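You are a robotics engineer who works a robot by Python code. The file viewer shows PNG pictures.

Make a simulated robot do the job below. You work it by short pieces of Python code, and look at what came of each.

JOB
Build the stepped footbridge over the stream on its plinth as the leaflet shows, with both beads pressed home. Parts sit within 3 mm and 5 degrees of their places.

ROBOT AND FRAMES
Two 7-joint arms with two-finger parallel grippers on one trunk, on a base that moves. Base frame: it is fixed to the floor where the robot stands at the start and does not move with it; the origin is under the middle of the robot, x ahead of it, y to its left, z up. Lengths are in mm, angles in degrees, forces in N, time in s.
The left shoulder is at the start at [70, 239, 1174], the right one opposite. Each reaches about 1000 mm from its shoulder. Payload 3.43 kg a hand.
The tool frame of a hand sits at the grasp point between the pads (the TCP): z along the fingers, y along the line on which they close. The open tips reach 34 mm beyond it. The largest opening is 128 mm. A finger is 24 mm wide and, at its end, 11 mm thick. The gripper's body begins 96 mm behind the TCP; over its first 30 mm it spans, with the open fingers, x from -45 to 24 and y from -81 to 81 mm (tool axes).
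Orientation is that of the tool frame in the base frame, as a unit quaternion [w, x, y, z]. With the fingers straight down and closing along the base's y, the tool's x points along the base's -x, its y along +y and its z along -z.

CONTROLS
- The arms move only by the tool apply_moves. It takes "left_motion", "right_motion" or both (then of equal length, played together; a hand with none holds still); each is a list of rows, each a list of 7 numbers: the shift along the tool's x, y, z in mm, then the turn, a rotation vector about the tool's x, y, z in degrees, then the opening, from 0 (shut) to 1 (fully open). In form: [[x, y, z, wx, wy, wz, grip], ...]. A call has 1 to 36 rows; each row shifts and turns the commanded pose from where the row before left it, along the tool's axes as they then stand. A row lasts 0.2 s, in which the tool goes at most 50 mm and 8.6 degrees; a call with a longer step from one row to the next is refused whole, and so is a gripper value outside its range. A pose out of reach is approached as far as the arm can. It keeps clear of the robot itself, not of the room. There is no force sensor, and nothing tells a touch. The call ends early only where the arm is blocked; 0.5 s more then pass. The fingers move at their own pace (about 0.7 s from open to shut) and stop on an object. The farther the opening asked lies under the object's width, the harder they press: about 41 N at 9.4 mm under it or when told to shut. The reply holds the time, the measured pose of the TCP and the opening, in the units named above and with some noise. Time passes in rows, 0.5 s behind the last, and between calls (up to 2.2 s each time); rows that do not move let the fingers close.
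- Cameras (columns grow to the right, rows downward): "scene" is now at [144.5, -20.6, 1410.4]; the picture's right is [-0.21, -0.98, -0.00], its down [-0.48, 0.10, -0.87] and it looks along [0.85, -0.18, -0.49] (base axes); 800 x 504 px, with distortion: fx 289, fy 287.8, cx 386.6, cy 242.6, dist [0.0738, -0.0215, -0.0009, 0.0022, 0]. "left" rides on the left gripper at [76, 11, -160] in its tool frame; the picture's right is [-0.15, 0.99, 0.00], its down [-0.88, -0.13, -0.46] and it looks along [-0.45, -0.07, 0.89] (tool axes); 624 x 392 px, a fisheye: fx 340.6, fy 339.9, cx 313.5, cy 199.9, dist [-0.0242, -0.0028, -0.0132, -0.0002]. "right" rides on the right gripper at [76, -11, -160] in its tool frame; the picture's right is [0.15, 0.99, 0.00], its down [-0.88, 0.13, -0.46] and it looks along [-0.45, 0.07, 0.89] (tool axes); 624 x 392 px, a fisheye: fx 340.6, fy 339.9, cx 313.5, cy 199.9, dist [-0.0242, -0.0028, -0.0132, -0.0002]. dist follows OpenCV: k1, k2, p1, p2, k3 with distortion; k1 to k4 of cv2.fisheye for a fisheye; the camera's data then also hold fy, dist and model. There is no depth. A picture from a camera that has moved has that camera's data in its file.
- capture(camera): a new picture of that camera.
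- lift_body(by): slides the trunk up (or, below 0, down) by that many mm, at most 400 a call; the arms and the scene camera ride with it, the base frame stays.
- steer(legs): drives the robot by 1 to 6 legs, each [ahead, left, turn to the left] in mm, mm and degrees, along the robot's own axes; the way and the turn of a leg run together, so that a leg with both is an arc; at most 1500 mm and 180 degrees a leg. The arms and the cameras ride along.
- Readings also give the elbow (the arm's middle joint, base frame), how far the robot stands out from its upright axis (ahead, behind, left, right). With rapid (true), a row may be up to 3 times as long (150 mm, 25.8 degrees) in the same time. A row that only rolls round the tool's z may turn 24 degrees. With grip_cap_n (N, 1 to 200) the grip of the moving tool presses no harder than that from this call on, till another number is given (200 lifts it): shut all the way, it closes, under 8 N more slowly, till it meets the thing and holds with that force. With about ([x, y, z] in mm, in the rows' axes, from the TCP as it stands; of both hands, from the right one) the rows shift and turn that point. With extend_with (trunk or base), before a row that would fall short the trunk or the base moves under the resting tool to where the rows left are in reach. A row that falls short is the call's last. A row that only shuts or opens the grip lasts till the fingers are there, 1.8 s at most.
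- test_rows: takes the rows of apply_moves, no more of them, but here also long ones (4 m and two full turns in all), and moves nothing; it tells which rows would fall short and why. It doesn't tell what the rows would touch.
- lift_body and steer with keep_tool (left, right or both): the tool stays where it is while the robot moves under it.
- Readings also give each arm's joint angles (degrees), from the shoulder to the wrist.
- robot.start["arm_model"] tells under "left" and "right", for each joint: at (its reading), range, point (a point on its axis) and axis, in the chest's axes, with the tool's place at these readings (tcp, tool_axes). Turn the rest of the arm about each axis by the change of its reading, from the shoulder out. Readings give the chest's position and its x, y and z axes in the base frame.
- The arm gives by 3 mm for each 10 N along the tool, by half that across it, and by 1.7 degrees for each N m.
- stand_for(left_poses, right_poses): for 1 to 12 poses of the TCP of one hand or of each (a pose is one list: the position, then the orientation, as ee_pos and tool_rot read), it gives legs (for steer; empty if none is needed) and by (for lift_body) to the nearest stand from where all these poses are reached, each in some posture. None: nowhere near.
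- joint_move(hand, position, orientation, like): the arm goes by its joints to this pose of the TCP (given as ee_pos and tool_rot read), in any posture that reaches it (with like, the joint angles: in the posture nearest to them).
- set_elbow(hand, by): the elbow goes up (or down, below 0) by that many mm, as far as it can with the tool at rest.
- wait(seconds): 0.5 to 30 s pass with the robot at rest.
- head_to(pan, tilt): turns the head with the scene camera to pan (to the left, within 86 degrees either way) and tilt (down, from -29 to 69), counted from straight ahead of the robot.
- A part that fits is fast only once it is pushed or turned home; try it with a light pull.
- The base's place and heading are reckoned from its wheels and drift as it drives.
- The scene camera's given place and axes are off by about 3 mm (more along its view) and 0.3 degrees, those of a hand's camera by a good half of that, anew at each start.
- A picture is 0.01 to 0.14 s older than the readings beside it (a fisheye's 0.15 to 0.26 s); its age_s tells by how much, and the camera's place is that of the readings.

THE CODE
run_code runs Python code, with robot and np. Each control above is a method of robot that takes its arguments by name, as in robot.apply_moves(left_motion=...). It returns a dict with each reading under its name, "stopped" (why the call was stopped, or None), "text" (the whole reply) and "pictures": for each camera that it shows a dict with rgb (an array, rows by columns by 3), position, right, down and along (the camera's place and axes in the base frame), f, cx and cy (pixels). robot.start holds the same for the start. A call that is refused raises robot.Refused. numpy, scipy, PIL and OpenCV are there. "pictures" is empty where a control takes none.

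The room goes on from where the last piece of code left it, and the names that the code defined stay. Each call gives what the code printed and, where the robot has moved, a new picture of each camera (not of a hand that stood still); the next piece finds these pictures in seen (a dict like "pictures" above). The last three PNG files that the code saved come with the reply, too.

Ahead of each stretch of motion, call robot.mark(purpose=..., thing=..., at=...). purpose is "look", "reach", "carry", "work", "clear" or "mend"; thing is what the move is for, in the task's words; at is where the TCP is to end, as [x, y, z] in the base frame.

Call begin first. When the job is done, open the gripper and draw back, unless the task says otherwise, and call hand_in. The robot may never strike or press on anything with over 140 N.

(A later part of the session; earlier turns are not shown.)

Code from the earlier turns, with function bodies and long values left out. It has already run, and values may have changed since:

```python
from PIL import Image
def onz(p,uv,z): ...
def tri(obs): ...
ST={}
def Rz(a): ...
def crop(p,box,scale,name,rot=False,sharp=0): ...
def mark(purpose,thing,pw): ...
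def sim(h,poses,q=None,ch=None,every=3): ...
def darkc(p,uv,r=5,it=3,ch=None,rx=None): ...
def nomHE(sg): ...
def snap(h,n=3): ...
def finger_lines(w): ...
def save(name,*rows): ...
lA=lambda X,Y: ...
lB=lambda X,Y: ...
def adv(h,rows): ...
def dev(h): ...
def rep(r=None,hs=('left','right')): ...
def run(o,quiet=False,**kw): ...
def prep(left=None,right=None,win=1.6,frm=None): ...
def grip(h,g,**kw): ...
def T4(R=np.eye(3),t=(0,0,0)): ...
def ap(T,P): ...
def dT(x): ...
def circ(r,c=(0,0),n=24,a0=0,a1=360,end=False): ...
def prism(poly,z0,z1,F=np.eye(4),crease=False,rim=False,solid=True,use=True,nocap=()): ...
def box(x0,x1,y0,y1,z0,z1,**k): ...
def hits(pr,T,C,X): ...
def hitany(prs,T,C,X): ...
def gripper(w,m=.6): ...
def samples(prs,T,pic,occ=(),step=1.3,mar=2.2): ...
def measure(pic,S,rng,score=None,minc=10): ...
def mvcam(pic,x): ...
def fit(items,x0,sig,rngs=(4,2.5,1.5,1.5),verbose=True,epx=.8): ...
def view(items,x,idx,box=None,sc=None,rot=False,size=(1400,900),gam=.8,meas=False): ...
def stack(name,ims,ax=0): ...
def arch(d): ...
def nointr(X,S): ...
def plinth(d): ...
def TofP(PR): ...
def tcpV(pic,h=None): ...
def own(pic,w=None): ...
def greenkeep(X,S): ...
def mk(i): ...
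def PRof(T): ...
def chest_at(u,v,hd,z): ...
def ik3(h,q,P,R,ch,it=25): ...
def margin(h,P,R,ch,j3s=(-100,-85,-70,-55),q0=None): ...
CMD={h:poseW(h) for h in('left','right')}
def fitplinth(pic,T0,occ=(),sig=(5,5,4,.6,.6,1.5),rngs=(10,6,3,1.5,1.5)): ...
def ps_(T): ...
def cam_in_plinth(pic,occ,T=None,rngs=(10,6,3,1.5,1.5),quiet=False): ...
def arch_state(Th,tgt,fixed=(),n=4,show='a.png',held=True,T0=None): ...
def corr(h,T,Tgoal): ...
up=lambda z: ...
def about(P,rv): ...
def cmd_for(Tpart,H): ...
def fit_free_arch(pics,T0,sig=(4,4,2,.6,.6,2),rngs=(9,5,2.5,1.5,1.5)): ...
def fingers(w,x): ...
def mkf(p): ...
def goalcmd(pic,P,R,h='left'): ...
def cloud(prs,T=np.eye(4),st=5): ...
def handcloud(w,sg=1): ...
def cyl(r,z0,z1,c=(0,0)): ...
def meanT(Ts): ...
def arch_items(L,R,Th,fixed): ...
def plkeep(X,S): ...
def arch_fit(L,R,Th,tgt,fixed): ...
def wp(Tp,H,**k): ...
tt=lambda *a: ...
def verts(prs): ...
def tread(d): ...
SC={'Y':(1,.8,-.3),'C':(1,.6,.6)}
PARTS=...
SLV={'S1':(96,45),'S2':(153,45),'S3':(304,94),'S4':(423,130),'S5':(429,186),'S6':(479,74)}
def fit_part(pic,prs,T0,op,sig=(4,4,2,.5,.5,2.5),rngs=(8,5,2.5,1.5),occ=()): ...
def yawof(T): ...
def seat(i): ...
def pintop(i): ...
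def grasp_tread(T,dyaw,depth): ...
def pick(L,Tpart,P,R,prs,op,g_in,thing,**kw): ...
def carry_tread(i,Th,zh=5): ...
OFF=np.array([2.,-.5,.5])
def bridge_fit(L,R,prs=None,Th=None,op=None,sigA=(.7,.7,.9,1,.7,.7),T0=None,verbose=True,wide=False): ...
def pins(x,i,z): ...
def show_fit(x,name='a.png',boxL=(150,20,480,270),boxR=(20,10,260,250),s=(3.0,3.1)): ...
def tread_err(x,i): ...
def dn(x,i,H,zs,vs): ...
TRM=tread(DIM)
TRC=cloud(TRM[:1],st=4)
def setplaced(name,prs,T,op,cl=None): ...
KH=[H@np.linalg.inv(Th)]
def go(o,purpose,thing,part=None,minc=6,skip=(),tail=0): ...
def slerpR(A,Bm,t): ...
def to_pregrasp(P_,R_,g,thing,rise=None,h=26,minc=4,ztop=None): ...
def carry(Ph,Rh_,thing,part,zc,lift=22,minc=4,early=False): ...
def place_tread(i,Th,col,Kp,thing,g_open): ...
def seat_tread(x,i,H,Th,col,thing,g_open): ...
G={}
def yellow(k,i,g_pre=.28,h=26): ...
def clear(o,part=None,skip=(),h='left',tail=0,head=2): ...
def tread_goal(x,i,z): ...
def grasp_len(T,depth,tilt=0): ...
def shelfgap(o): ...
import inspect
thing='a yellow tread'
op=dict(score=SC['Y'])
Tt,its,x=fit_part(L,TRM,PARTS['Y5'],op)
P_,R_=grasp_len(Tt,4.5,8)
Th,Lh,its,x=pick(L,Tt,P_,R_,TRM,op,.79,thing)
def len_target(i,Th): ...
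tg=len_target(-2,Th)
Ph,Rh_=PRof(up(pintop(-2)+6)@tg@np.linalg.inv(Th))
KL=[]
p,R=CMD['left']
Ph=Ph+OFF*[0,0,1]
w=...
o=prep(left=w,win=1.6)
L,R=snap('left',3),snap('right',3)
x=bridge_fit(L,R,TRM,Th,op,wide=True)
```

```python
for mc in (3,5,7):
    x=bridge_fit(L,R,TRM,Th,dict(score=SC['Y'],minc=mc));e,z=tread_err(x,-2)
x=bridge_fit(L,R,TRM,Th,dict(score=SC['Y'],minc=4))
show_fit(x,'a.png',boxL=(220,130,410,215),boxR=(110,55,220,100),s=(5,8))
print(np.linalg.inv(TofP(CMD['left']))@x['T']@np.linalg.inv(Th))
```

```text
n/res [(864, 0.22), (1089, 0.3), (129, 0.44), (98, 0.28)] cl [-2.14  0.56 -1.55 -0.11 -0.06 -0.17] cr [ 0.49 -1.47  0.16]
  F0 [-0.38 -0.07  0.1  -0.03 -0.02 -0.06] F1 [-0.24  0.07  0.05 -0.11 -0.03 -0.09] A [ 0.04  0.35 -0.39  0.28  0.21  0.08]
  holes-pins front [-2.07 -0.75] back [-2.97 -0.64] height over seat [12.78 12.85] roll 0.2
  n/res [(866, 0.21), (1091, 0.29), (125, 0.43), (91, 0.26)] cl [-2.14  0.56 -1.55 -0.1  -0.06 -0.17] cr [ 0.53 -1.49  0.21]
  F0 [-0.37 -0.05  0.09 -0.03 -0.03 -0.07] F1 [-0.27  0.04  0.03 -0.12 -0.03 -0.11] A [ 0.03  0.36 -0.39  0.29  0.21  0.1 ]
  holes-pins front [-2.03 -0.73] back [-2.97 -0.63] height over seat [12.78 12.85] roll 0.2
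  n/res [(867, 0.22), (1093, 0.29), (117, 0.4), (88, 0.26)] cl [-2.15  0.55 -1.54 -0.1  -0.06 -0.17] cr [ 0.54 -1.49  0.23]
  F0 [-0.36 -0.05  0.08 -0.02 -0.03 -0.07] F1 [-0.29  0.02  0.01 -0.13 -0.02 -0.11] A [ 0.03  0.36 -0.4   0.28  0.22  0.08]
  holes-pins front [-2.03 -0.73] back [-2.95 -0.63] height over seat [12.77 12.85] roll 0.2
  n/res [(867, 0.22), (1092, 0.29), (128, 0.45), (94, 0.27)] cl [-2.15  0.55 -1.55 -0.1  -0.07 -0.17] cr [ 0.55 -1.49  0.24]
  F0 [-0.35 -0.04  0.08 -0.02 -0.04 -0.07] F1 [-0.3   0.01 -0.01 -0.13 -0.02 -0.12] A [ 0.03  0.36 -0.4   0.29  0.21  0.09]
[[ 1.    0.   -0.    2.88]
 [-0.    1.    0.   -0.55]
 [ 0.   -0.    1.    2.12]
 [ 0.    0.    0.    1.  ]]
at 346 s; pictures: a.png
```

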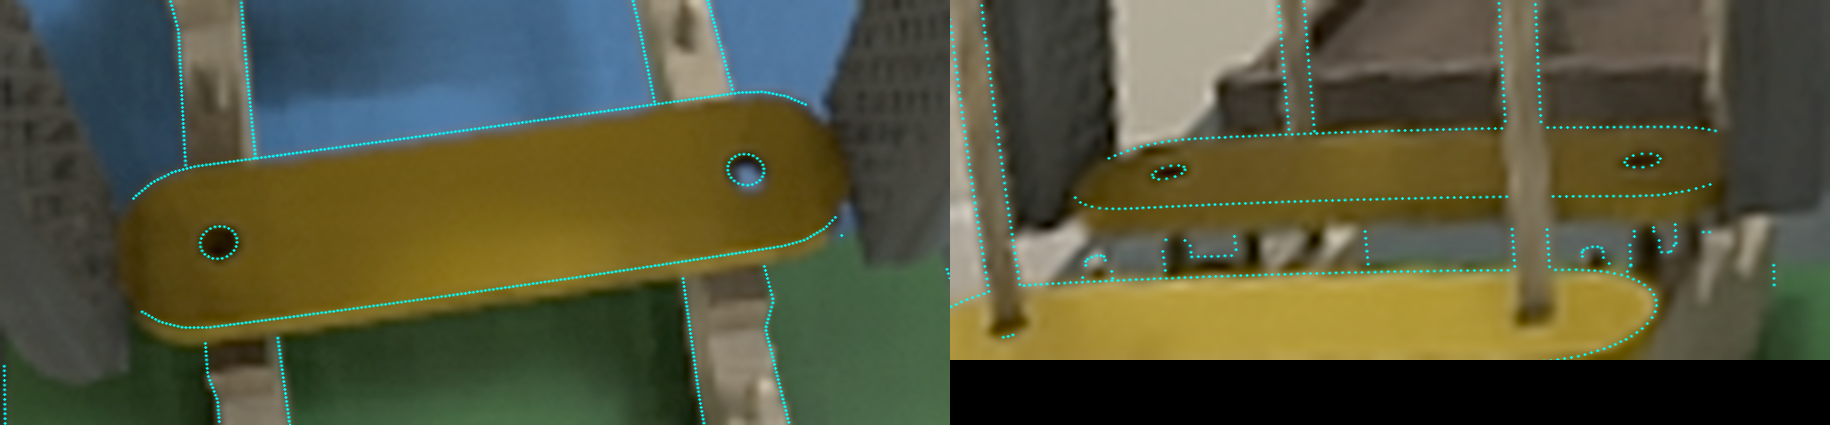

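```python
for n in ('place_tread','seat_tread'):
    pass
def place_tread(i,Th,col,Kp,thing,g_open):
    op=dict(score=SC[col],minc=5);L,R=snap('left',3),snap('right',3)
    x=bridge_fit(L,R,TRM,Th,op,wide=True);e,z=tread_err(x,i);show_fit(x,'a.png')
    Hs=[np.linalg.inv(TofP(CMD['left']))@x['T']];top=pintop(i);G.update(x=x,L=L,R=R,Hs=Hs,Th=Th,i=i)
    if np.abs(e).max()>5 or z.min()<top+.5: raise RuntimeError('hover odd')
    mark('work',thing,cmd_for(tread_goal(x,i,0),Hs[0])[0])
    if np.abs(e).max()>1.6 or not Kp:
        dn(x,i,Hs[0],(top+1.8,),(2.5,));L,R=snap('left',2),snap('right',2)
        x=bridge_fit(L,R,TRM,Th,op);e,z=tread_err(x,i);Hs.append(np.linalg.inv(TofP(CMD['left']))@x['T'])
    H=meanT(Hs)
    dn(x,i,H,(top+1.3,top-4),(2,1.8));L,R=snap('left',2),snap('right',3)
    x=bridge_fit(L,R,TRM,Th,op);e,z=tread_err(x,i)
    G.update(x=x,L=L,R=R,Hs=Hs,Th=Th,i=i)
    if z.max()>top-2.2 or np.abs(e).max()>1.1: show_fit(x,'b.png');raise RuntimeError('not engaged')
    Hs.append(np.linalg.inv(TofP(CMD['left']))@x['T']);H=meanT(Hs);Kp.append(H@np.linalg.inv(Th))
    seat_tread(x,i,H,Th,col,thing,g_open)
def seat_tread(x,i,H,Th,col,thing,g_open):
    op=dict(score=SC[col],minc=5)
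    dn(x,i,H,(40,4,-.3) if i%4==0 else (-.3,),(6,10,3) if i%4==0 else (2.5,))
    L,R=snap('left',2),snap('right',2);x=bridge_fit(L,R,TRM,Th,op);e,z=tread_err(x,i);G.update(x=x,L=L,R=R)
    if z.max()>2: show_fit(x,'b.png');raise RuntimeError('not seated')
    mark('clear',thing,CMD['left'][0]);grip('left',g_open)
    L,R=snap('left',2),snap('right',3);x=bridge_fit(L,R,TRM,None,op,T0=x['T'],verbose=False);e,z=tread_err(x,i);G.update(x=x,L=L,R=R)
    setplaced('t%d'%i,TRM,x['T'],op,TRC);stack('b.png',[crop(L,(150,20,480,270),2.8,None,True,.4),crop(R,(20,30,260,250),3.2,None,False,.4)],1)
place_tread(-2,Th,'Y',KL,thing,.78)
```

```text
n/res [(866, 0.21), (1090, 0.29), (126, 0.41), (91, 0.27)] cl [-2.16  0.52 -1.57 -0.08 -0.07 -0.17] cr [ 0.51 -1.5   0.22]
  F0 [-0.37 -0.02  0.07  0.01 -0.04 -0.07] F1 [-0.32 -0.01 -0.01 -0.15 -0.02 -0.13] A [ 0.06  0.34 -0.41  0.26  0.18  0.08]
  holes-pins front [-2.01 -0.78] back [-2.99 -0.68] height over seat [12.76 12.82] roll 0.2
left [669.54 117.77 912.5 ] w 88.3 dev [-0.58 -1.44  0.36 -0.07 -0.03  0.07] elb [ 321.  167. 1265.] [ 104.   18. -112.  117.   92.  -61.   16.] t 350.8 chest 1177.8
  n/res [(835, 0.21), (1087, 0.3), (111, 0.43), (94, 0.3)] cl [-2.42  1.09 -2.64 -0.03 -0.04 -0.03] cr [ 0.47 -1.48  0.2 ]
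  F0 [-0.31 -0.07  0.08 -0.06 -0.04 -0.08] F1 [-0.31  0.01 -0.02 -0.15 -0.02 -0.12] A [ 0.06  0.31 -0.33 -0.12  0.23  0.1 ]
  holes-pins front [-0.08 -1.21] back [-0.01 -1.1 ] height over seat [10.21 10.24] roll -0.4
left [670.   120.55 905.8 ] w 88.3 dev [ 0.11  0.75 -0.72 -0.06  0.18  0.  ] elb [ 324.  163. 1264.] [ 104.   18. -112.  117.   92.  -61.   16.] t 355.7 chest 1177.8
  n/res [(858, 0.22), (1113, 0.29), (137, 0.55), (43, 0.32)] cl [-1.86  0.88 -2.67  0.14 -0.08 -0.12] cr [ 0.5  -1.55  0.22]
  F0 [-0.3  -0.04  0.09  0.21 -0.03 -0.04] F1 [-0.33 -0.01 -0.01 -0.2  -0.02 -0.11] A [-0.05  0.17 -0.42 -0.03  0.12 -0.16]
  holes-pins front [-0.56  0.67] back [-0.15  0.67] height over seat [4.07 4.03] roll -0.3
left [671.   118.96 901.5 ] w 88.3 dev [ 0.89 -0.62 -0.17  0.05  0.16 -0.12] elb [ 324.  162. 1261.] [ 103.   18. -112.  117.   91.  -61.   16.] t 360.4 chest 1177.8
  n/res [(838, 0.2), (1125, 0.29), (139, 0.52), (33, 1.1)] cl [-2.29  0.16 -2.62 -0.03 -0.06 -0.1 ] cr [ 0.5  -1.52  0.24]
  F0 [-0.32 -0.09  0.12  0.12 -0.03 -0.1 ] F1 [-0.27 -0.02 -0.   -0.22 -0.02 -0.09] A [-0.31 -0.28  0.31  0.03 -0.14 -0.16]
  holes-pins front [-0.49  0.93] back [-0.04  0.85] height over seat [0.9  0.59] roll -0.2
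left [670.58 119.11 901.2 ] w 99.4 dev [ 0.47 -0.47 -0.47 -0.07  0.27 -0.13] elb [ 324.  167. 1262.] [ 103.   18. -112.  117.   91.  -61.   16.] t 362.2 chest 1177.7
  holes-pins front [-0.55  0.87] back [-0.1   0.81] height over seat [1.12 0.53] roll -0.3
at 364 s; pictures: scene, left, a.png, b.png
```

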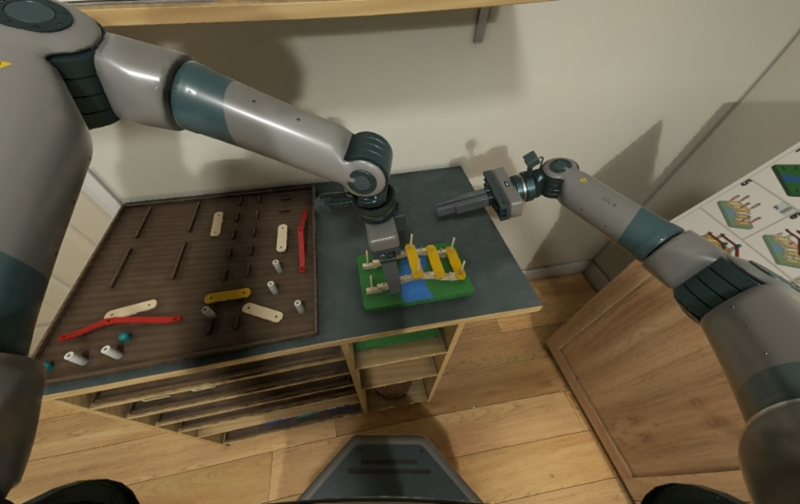

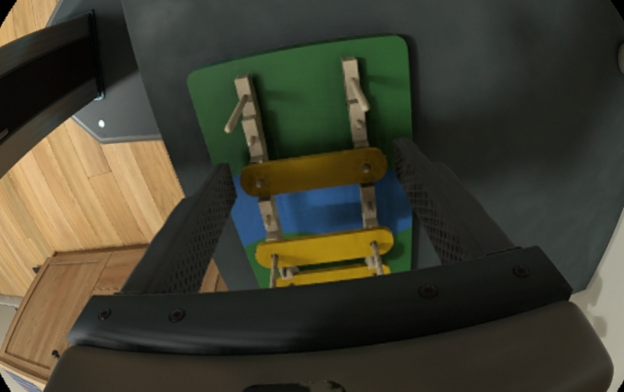

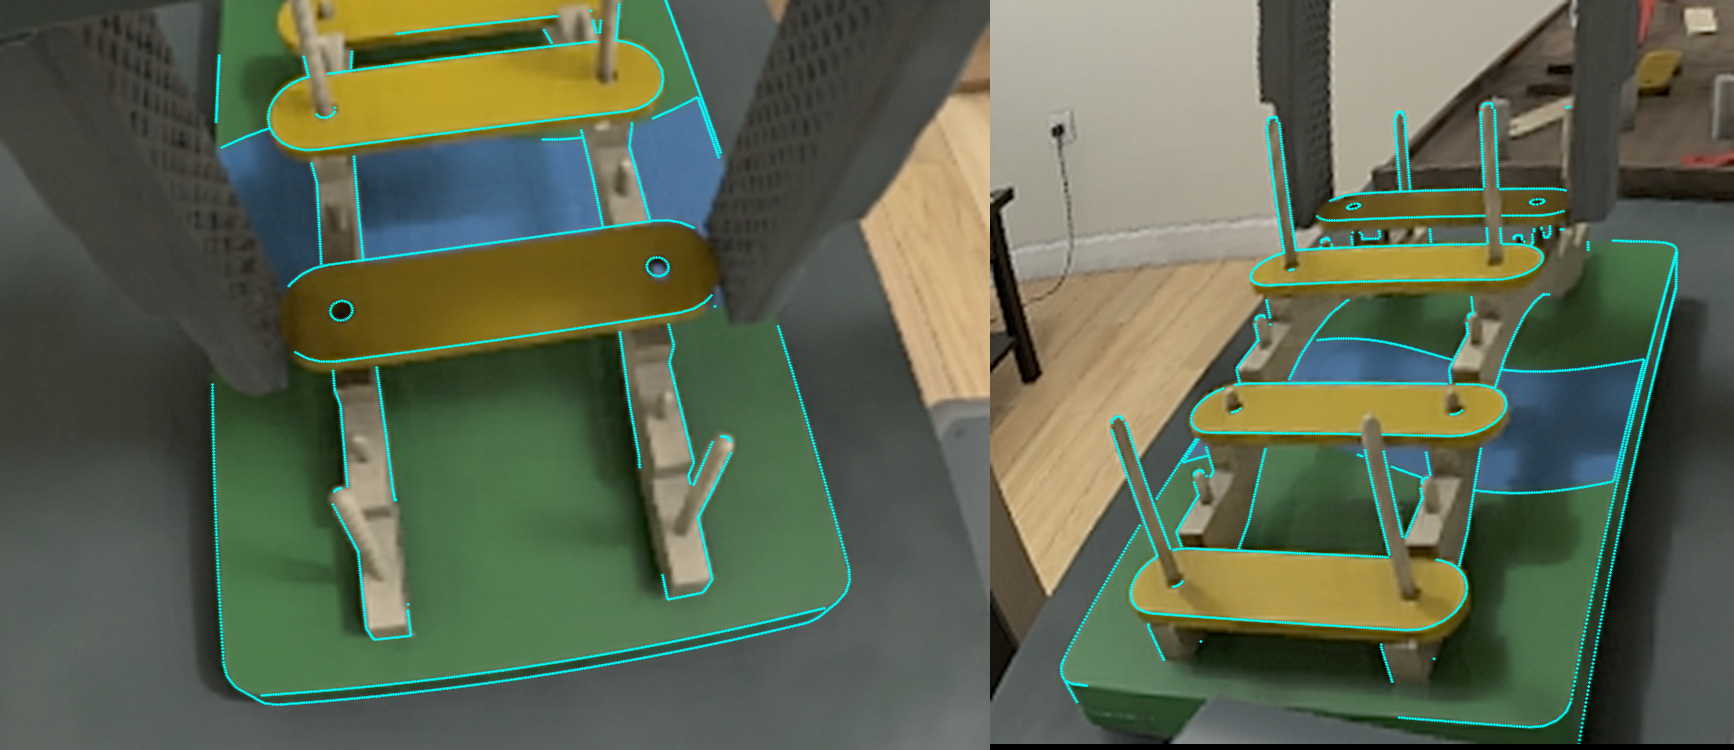

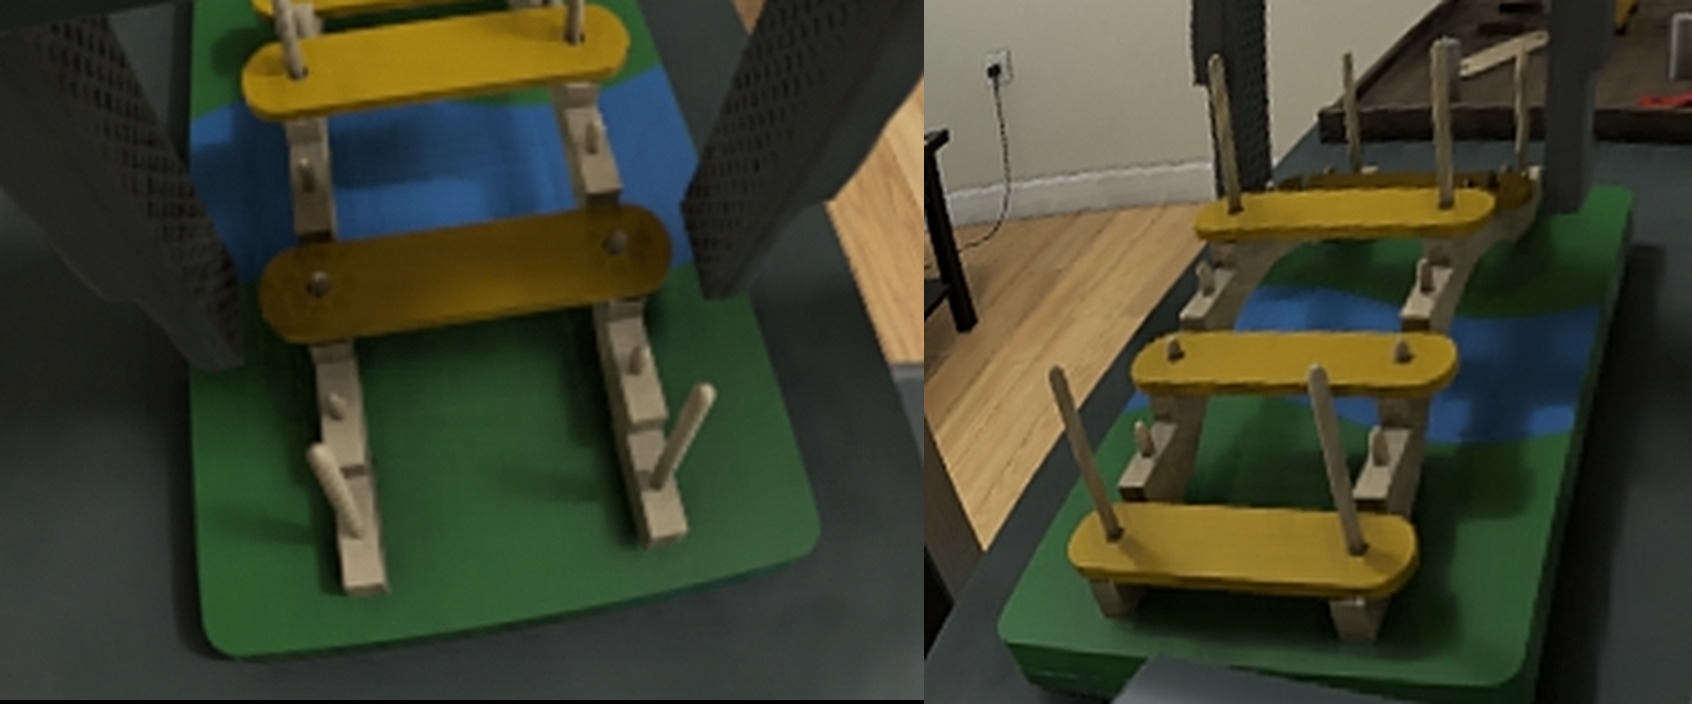

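```python
thing='a yellow tread';op=dict(score=SC['Y'],minc=5)
P_,R_=grasp_tread(PARTS['Y1'],-90,4.5);pre=P_+[0,0,28];p,R=CMD['left']
w=[dict(p=p+[-2,0,22],v=20),dict(p=(640,119,945),v=36),dict(p=(540,124,945),R=slerpR(R,R_,.5),g=.6),dict(p=(350,133,922),R=R_,g=.27),dict(p=pre,v=18)]
o=prep(left=w,win=1.6);sim('left',o['left'][0]);go(o,'reach',thing,minc=4)
L=snap('left',2);Tt,its,x=fit_part(L,TRM,PARTS['Y1'],op);print('  found',ps_(Tt))
Image.fromarray(view(its,x,[0],box=(150,20,480,270),sc=3.5,rot=True)).save('a.png')
```

```text
0 [670. 120. 902.] q [ 103.   18. -112.  116.   91.  -61.   16.] e 0.0 elb [ 325.  167. 1257.] wr [ 636.  120. 1135.]
3 [639. 120. 940.] q [ 107.   23. -111.  120.   95.  -63.   13.] e 0.0 elb [ 289.  157. 1283.] wr [ 606.  120. 1174.]
6 [516. 125. 942.] q [ 110.   38. -115.  128.   95.  -67.    6.] e 0.0 elb [ 182.  122. 1288.] wr [ 501.  125. 1178.]
9 [391. 131. 927.] q [ 113.   54. -122.  131.   92.  -71.   -7.] e 0.0 elb [  74.   56. 1266.] wr [ 387.  131. 1163.]
12 [331. 133. 896.] q [ 111.   63. -125.  130.   87.  -72.  -15.] e 0.0 elb [  32.   18. 1241.] wr [ 331.  133. 1132.]
13 [328. 133. 892.] q [ 111.   63. -126.  130.   86.  -71.  -15.] e 0.0 elb [  30.   16. 1238.] wr [ 328.  133. 1128.]
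  clear {'archB': (14.7, 1, 'hand'), 'archF': (13.2, 1, 'hand'), 'S3': (10.5, 12, 'hand'), 't-2': (5.7, 1, 'hand')} zmin 858
  arm-shelf 121 end q [ 111.   63. -126.  130.   86.  -71.  -15.]
13 rows: every row is in reach
left [328.21 133.19 893.  ] w 34.5 dev [ 0.69  0.48  0.77 -0.02  0.23 -0.03] elb [  24.   15. 1232.] [ 109.   64. -122.  131.   86.  -73.  -15.] t 370.5 chest 1178.5
  edges [(241, 0.04, 0.26)]
  found [326.47 133.55 834.92  -0.03   0.03   0.45]
at 372 s; pictures: scene, left, a.png
```

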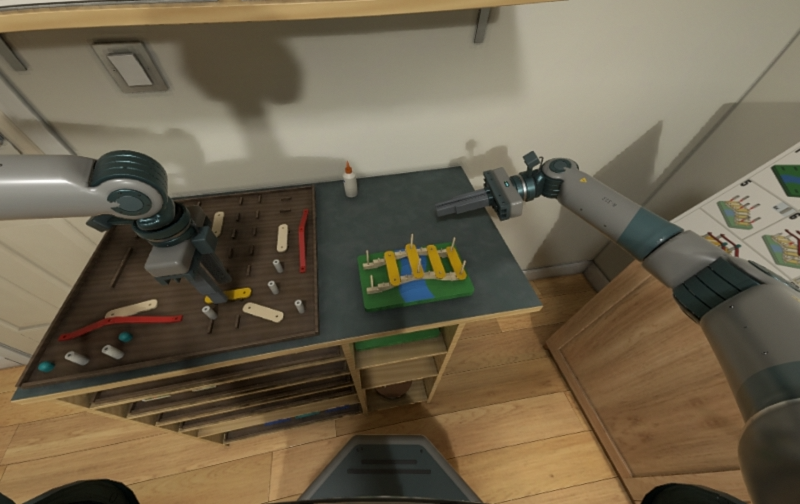

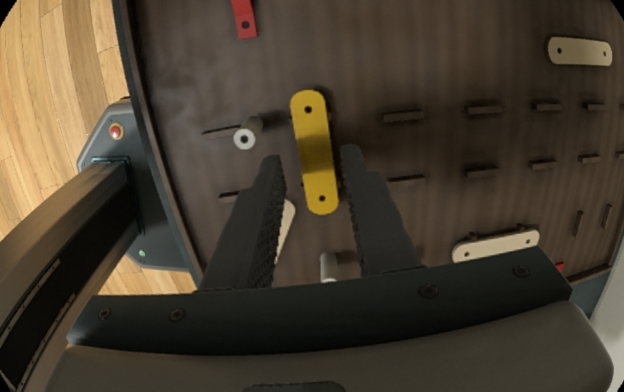

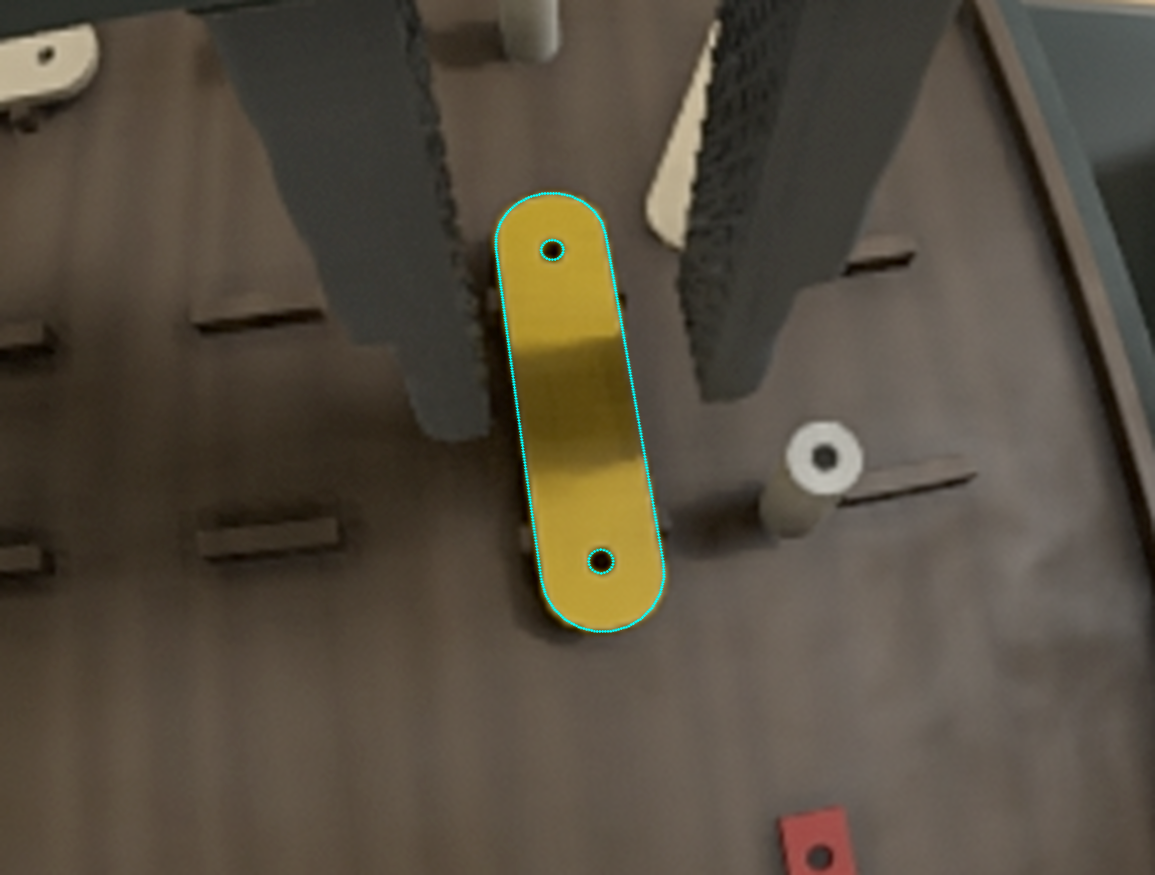

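```python
L_S3=L
print(onz(L,[244.5,139.3],860))
P_,R_=grasp_tread(Tt,-90,4.5);Th,Lh,its,x=pick(L,Tt,P_,R_,TRM,op,.25,thing);G.update(Th=Th);L_S3b=Lh
if not 18<ST['left_width']<23: raise RuntimeError('grip odd')
tg,_,_=carry_tread(-4,Th);Ph,Rh_=cmd_for(up(pintop(-4)+5.5)@tg,meanT(KH[:2])@Th)
carry(Ph,Rh_,thing,ap(Th,TRC),zc=955)
L,R=snap('left',3),snap('right',3);x=bridge_fit(L,R,TRM,Th,op,wide=True);e,z=tread_err(x,-4);show_fit(x,'a.png')
```

```text
[302.59  94.31 860.  ]
left [327.68 133.43 865.8 ] w 20.8 dev [ 0.45 -1.18  0.76 -0.27  0.13  0.12] elb [  29.   16. 1216.] [ 105.   64. -123.  130.   83.  -70.  -14.] t 373.9 chest 1178.5
  edges [(176, 0.04, 0.21)]
held [   0.2    -0.1    29.39  179.84    0.24 -179.85] [0.2  0.09 0.54 0.94 0.43 0.12]
  clear {'archB': (11.2, 16, 'part'), 'archF': (11.6, 16, 'part'), 'S3': (19.8, 2, 'hand')} zmin 853
  arm-shelf 131 end q [ 108.   20. -111.  117.   98.  -69.  104.]
17 rows: every row is in reach
left [627.22 121.04 941.5 ] w 20.8 dev [ 0.63  2.28  0.83  0.14 -0.16 -0.  ] elb [ 310.  157. 1295.] [ 108.   20. -112.  118.   98.  -69.  104.] t 380.2 chest 1176.0
  n/res [(1131, 0.21), (1129, 0.32), (170, 0.31), (92, 0.29)] cl [-3.47 -0.18 -2.38  0.06 -0.   -0.04] cr [ 0.31 -0.28 -0.39]
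  F0 [-0.36 -0.16  0.09 -0.09 -0.03 -0.09] F1 [-0.15  0.18  0.05  0.01 -0.01 -0.15] A [-0.03  0.08  0.2   0.25 -0.02 -0.  ]
  holes-pins front [0.1 0.9] back [-0.38  1.11] height over seat [55.75 55.97] roll 0.0
at 382 s; pictures: scene, left, a.png
```

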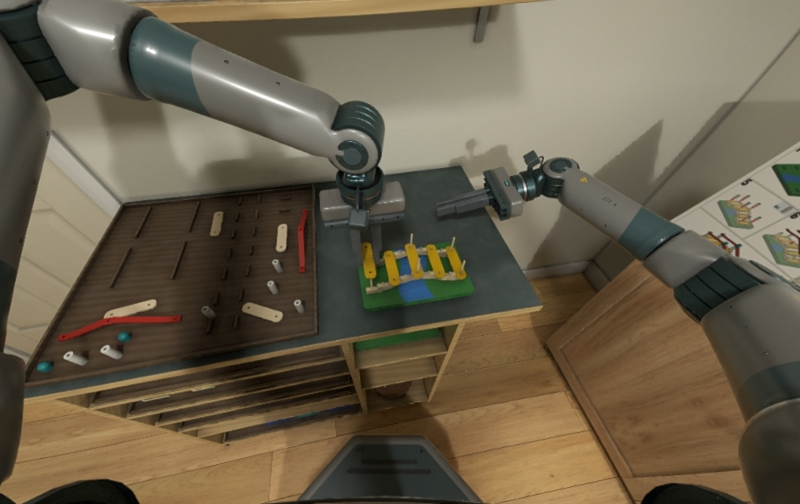

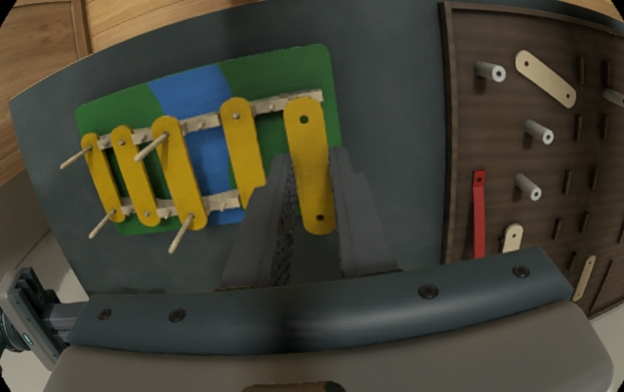

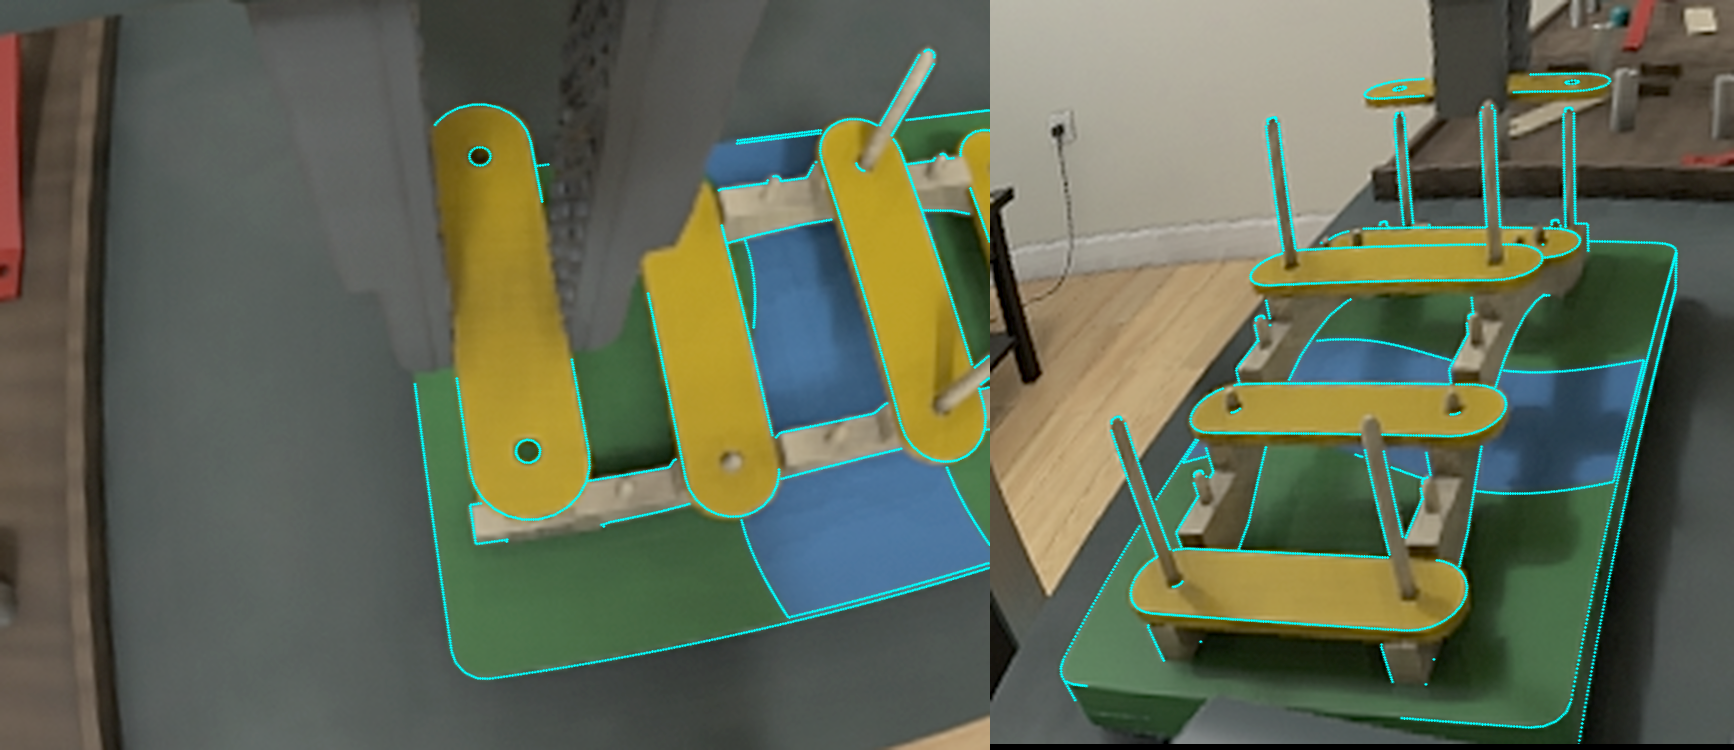

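```python
L_ov=L
place_tread(-4,Th,'Y',KH,thing,.25)
```

```text
n/res [(1140, 0.21), (1134, 0.33), (171, 0.28), (90, 0.27)] cl [-3.59 -0.14 -2.38  0.06 -0.   -0.06] cr [ 0.29 -0.28 -0.53]
  F0 [-0.34 -0.2   0.07 -0.12 -0.02 -0.1 ] F1 [-0.13  0.22  0.08  0.01 -0.   -0.16] A [-0.01  0.07  0.16  0.21 -0.   -0.  ]
  holes-pins front [0.06 0.95] back [-0.33  1.19] height over seat [55.76 55.97] roll 0.0
left [627.74 118.49 931.7 ] w 20.8 dev [ 1.03  0.69  0.9   0.24 -0.07 -0.22] elb [ 312.  156. 1290.] [ 108.   20. -112.  119.   97.  -68.  104.] t 387.9 chest 1176.0
  n/res [(1154, 0.2), (1143, 0.33), (164, 0.33), (70, 0.31)] cl [-4.04  1.1  -1.65  0.04  0.11 -0.1 ] cr [ 0.3  -0.28 -0.56]
  F0 [-0.32 -0.2   0.07 -0.1  -0.03 -0.13] F1 [-0.15  0.18  0.07  0.01  0.01 -0.15] A [-0.09  0.08  0.22  0.1   0.01 -0.  ]
  holes-pins front [-0.1 -0. ] back [0.04 0.1 ] height over seat [45.58 45.76] roll -0.1
left [627.14 116.8  885.3 ] w 20.8 dev [ 0.42 -1.06  0.63  0.32 -0.1  -0.22] elb [ 319.  165. 1256.] [ 103.   19. -115.  118.   91.  -66.  107.] t 393.6 chest 1176.0
  n/res [(1245, 0.21), (1165, 0.32), (152, 0.36), (25, 0.43)] cl [-2.4   2.64 -2.16  0.    0.02 -0.23] cr [ 0.5  -0.44 -0.64]
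  F0 [-0.23 -0.16  0.12 -0.16 -0.01 -0.03] F1 [-0.2   0.04  0.1  -0.08 -0.01 -0.13] A [-0.39  0.18  0.47  0.   -0.32  0.06]
  holes-pins front [-0.81 -1.02] back [-0.51 -0.91] height over seat [0.1  0.54] roll -0.2
left [626.26 117.4  884.9 ] w 31.8 dev [-0.46 -0.47  0.23  0.24 -0.03 -0.22] elb [ 318.  164. 1258.] [ 103.   19. -115.  118.   91.  -66.  107.] t 395.5 chest 1176.0
  holes-pins front [-0.83 -0.87] back [-0.52 -0.87] height over seat [-0.01  0.34] roll 0.0
at 397 s; pictures: scene, left, a.png, b.png
```

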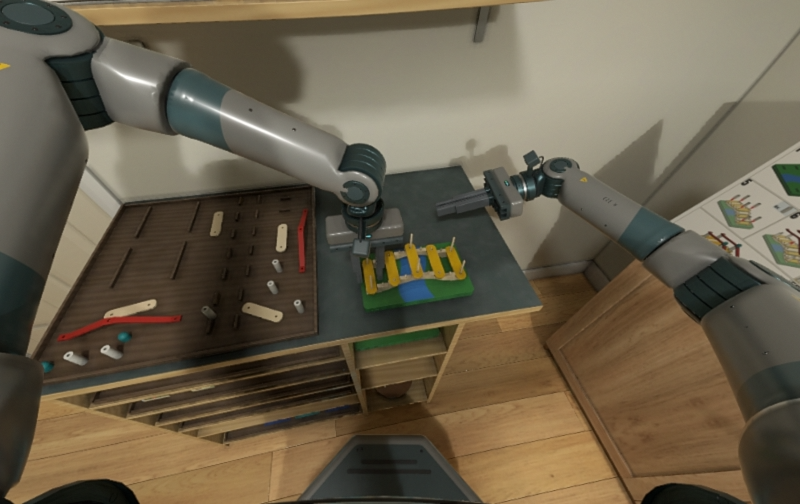

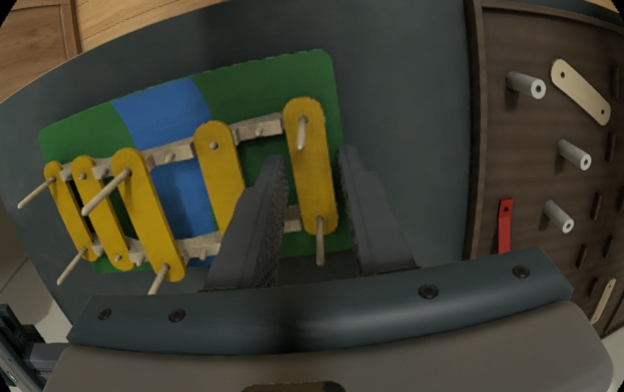

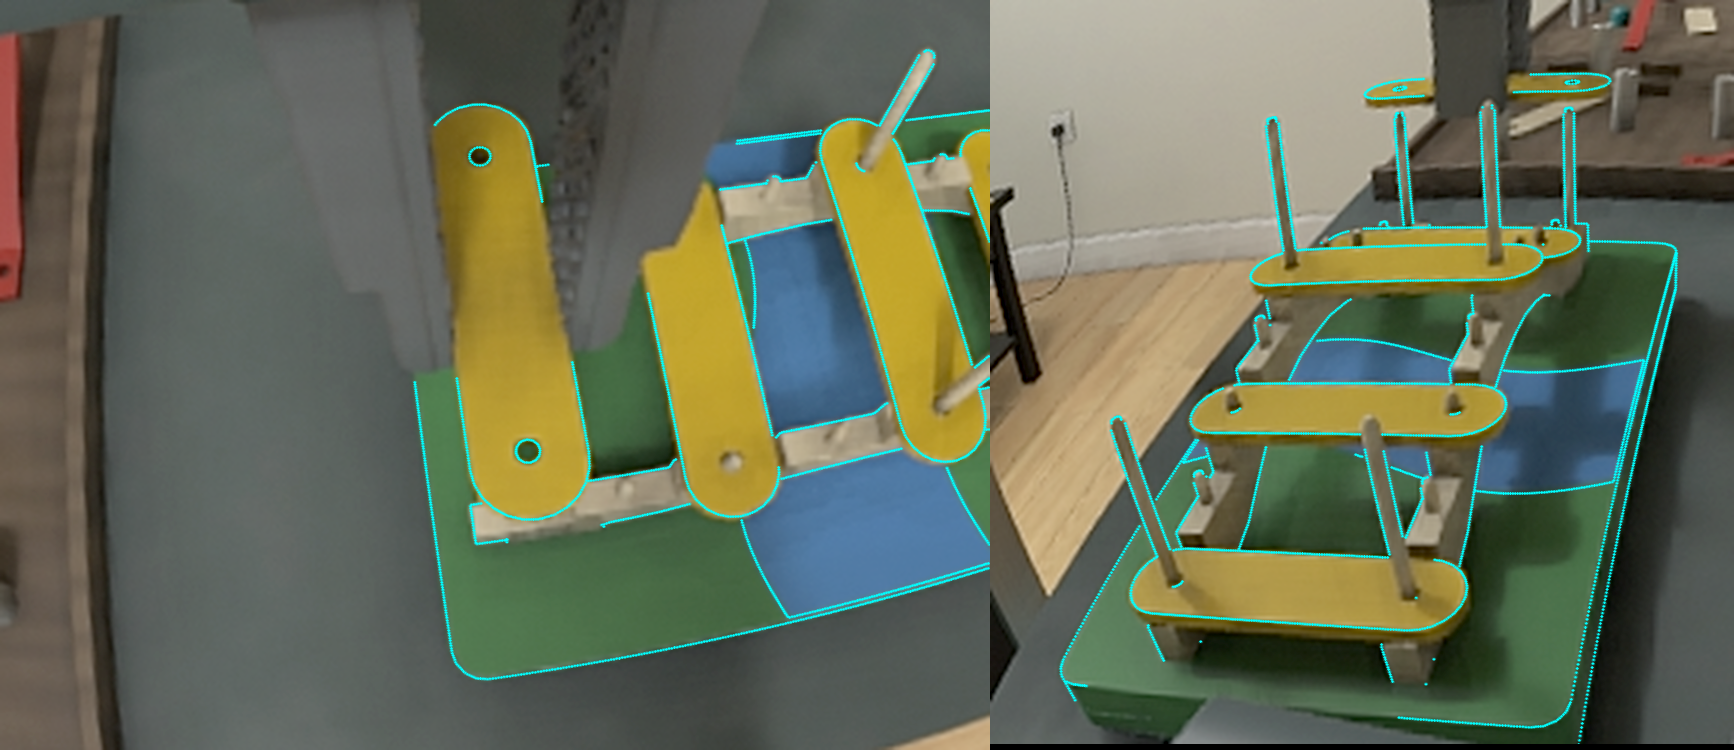

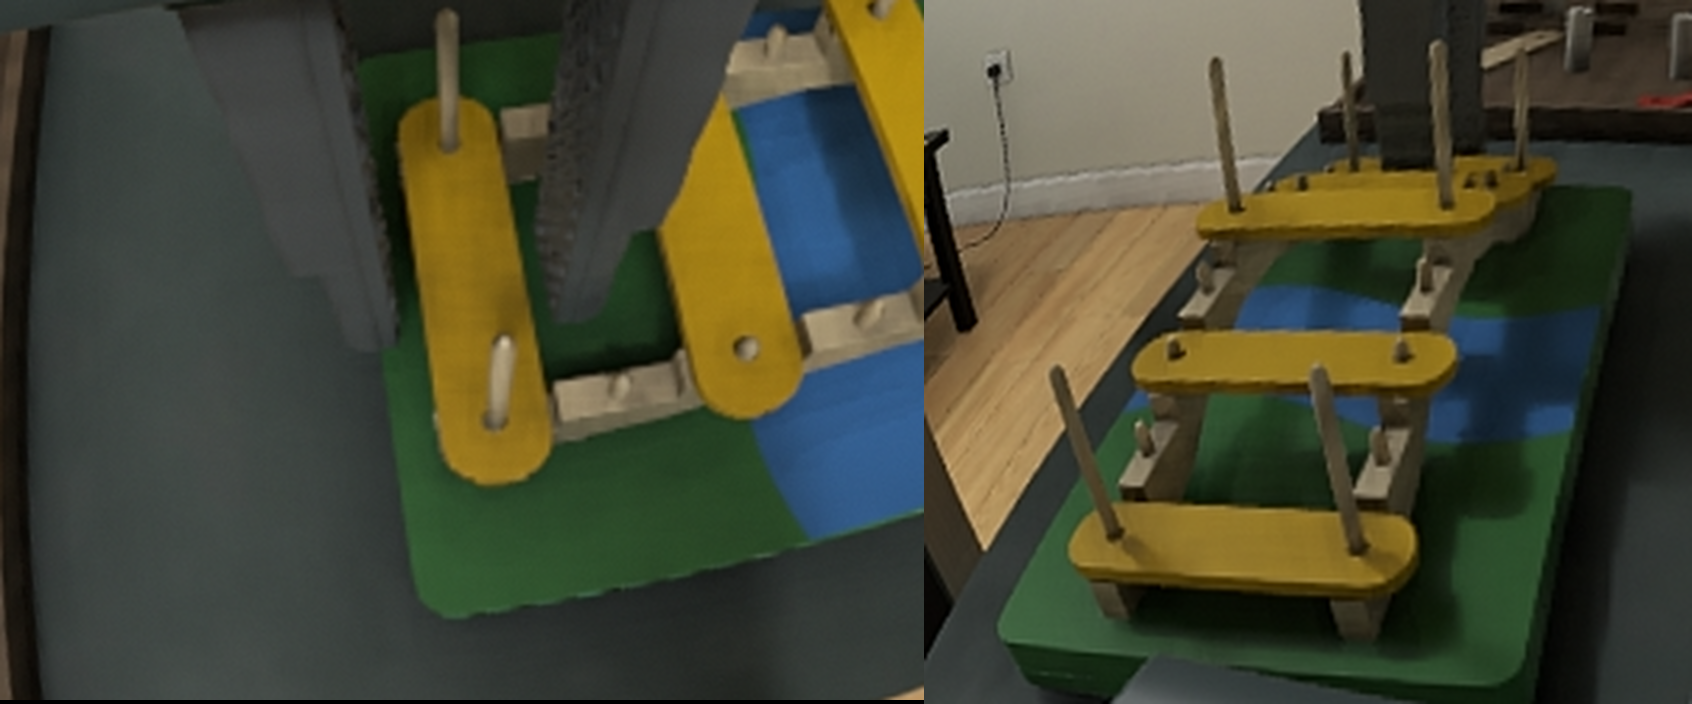

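```python
Lc=snap('left',4);Sc=snap('scene',4)
stack('a.png',[crop(Lc,(490,40,624,260),4,None,True,.4),crop(L_ov,(460,30,624,260),4,None,True,.4),crop(L_S3,(215,100,285,170),8,None,True,.4),crop(L_S3b,(195,90,285,180),8,None,True,.4)],1)
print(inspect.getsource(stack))
```

```text
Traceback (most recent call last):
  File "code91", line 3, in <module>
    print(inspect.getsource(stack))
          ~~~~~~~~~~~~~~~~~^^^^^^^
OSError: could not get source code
at 402 s; pictures: none, as the robot has not moved
```

View /tmp/a.png

```text
The path /tmp/a.png does not exist. Please provide a valid path.
```

```python
stack('a.png',[crop(Lc,(490,40,624,260),4,None,False,.4),crop(L_ov,(460,30,624,260),4,None,False,.4),crop(L_S3,(215,100,285,170),6,None,False,.4)],1)
crop(L_S3b,(175,70,305,200),6,'b.png',False,.4);
```

```text
at 402 s; pictures: a.png, b.png
```

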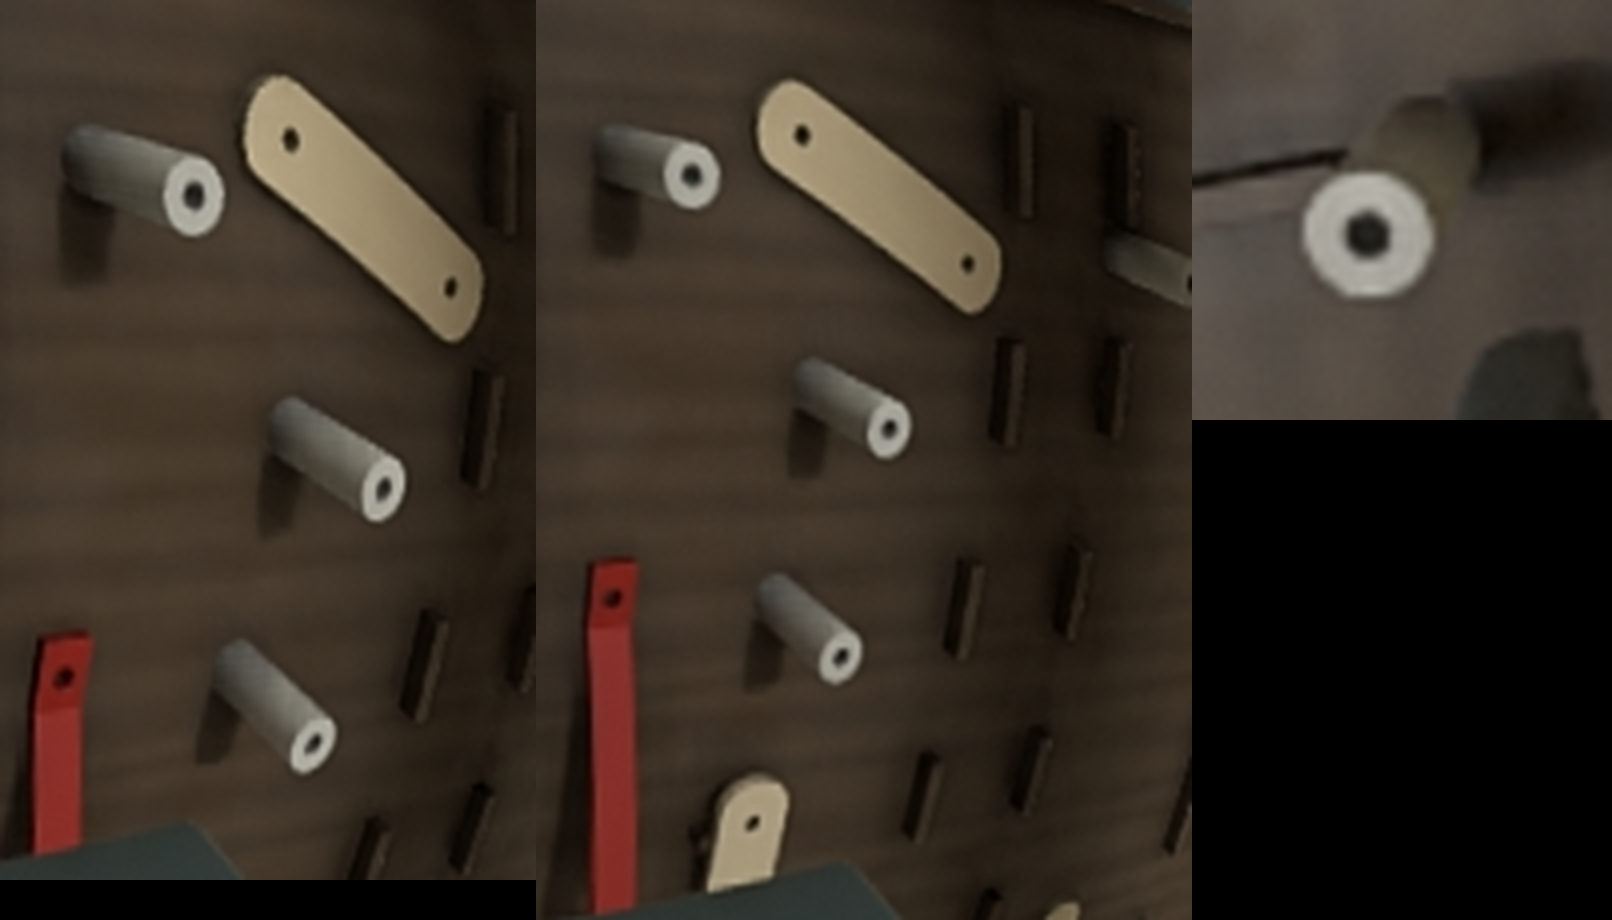

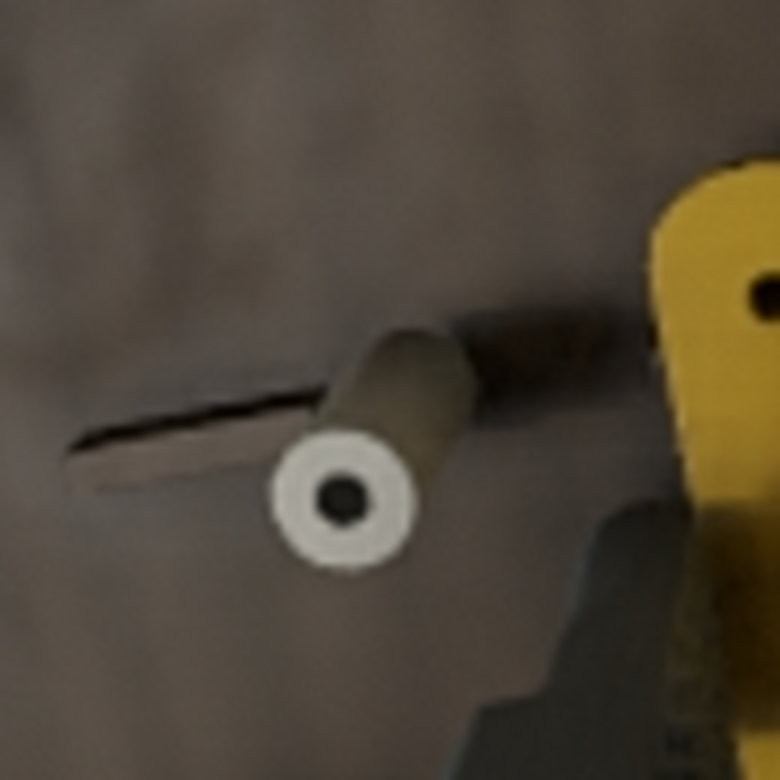

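```python
def slm(r,h,rh): return [prism(circ(r,n=24),0,h),prism(circ(r,n=24),0,h,rim=2,solid=False),prism(circ(rh,n=12),0,h,rim=True,solid=False)]
opS=dict(score=(1,1,1),minc=10)
print(SLV)
hole=lambda p,uv:darkc(p,uv,r=3)
obs={'S6':[(Lc,(538.5,88.7)),(L_ov,(499,73.7))],'S4':[(Lc,(585.7,162)),(L_ov,(548.3,137))],'S5':[(Lc,(568.3,225.7)),(L_ov,(536.2,194))],'S3':[(L_S3,(244.3,139)),(L_S3b,(232.2,153))]}
SP={}
for k,v in obs.items():
    X,rs=tri([(p,hole(p,uv)) for p,uv in v]);print(k,X,rs);SP[k]=onz(v[0][0],hole(*v[0]),860)
x0=dict(sh=np.array([6.2,33,2.2]));sg=dict(sh=[1,3,.5]);its=[]
for k,v in obs.items():
    x0[k]=np.r_[SP[k][:2],826.7];sg[k]=[3,3,1.]
    for p,_ in v: its.append(lambda x,p=p,k=k:(p,slm(*x['sh']),tt(*x[k]),[],opS))
x=fit(its,x0,sg,rngs=(4,2.5,1.5,1.5));print({k:x[k] for k in x0},x['sd'])
stack('a.png',[view(its,x,[0,2,4],box=(490,50,624,250),sc=4),view(its,x,[1,3,5],box=(460,40,580,220),sc=4),view(its,x,[7],box=(200,110,270,180),sc=8)],1)
```

```text
{'S1': (96, 45), 'S2': (153, 45), 'S3': (304, 94), 'S4': (423, 130), 'S5': (429, 186), 'S6': (479, 74)}
S6 [477.28  76.37 861.47] [array([-0.1,  0.5]), array([ 0.1, -0.4])]
S4 [420.71 131.98 861.71] [array([-0.2,  0.3]), array([ 0.1, -0.3])]
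S5 [425.84 188.42 861.2 ] [array([-0.2,  0.3]), array([ 0.2, -0.2])]
S3 [297.72  98.3  877.3 ] [array([-0.1, -0. ]), array([0.1, 0. ])]
  edges [(130, 0.03, 0.15), (101, -0.1, 0.69), (106, 0.1, 0.22), (88, -0.01, 0.51), (99, 0.09, 0.19), (87, -0.02, 0.32), (115, -0.34, 0.83), (124, -0.17, 0.46)]
{'sh': array([ 6.56, 34.11,  2.32]), 'S6': array([476.89,  76.35, 826.98]), 'S4': array([420.  , 132.26, 826.95]), 'S5': array([425.62, 188.74, 826.88]), 'S3': array([302.23,  94.06, 827.37])} {'sh': array([0.04, 0.33, 0.08]), 'S6': array([0.48, 0.14, 0.67]), 'S4': array([0.66, 0.31, 0.7 ]), 'S5': array([0.62, 0.48, 0.7 ]), 'S3': array([0.25, 0.24, 0.79])}
at 402 s; pictures: a.png
```

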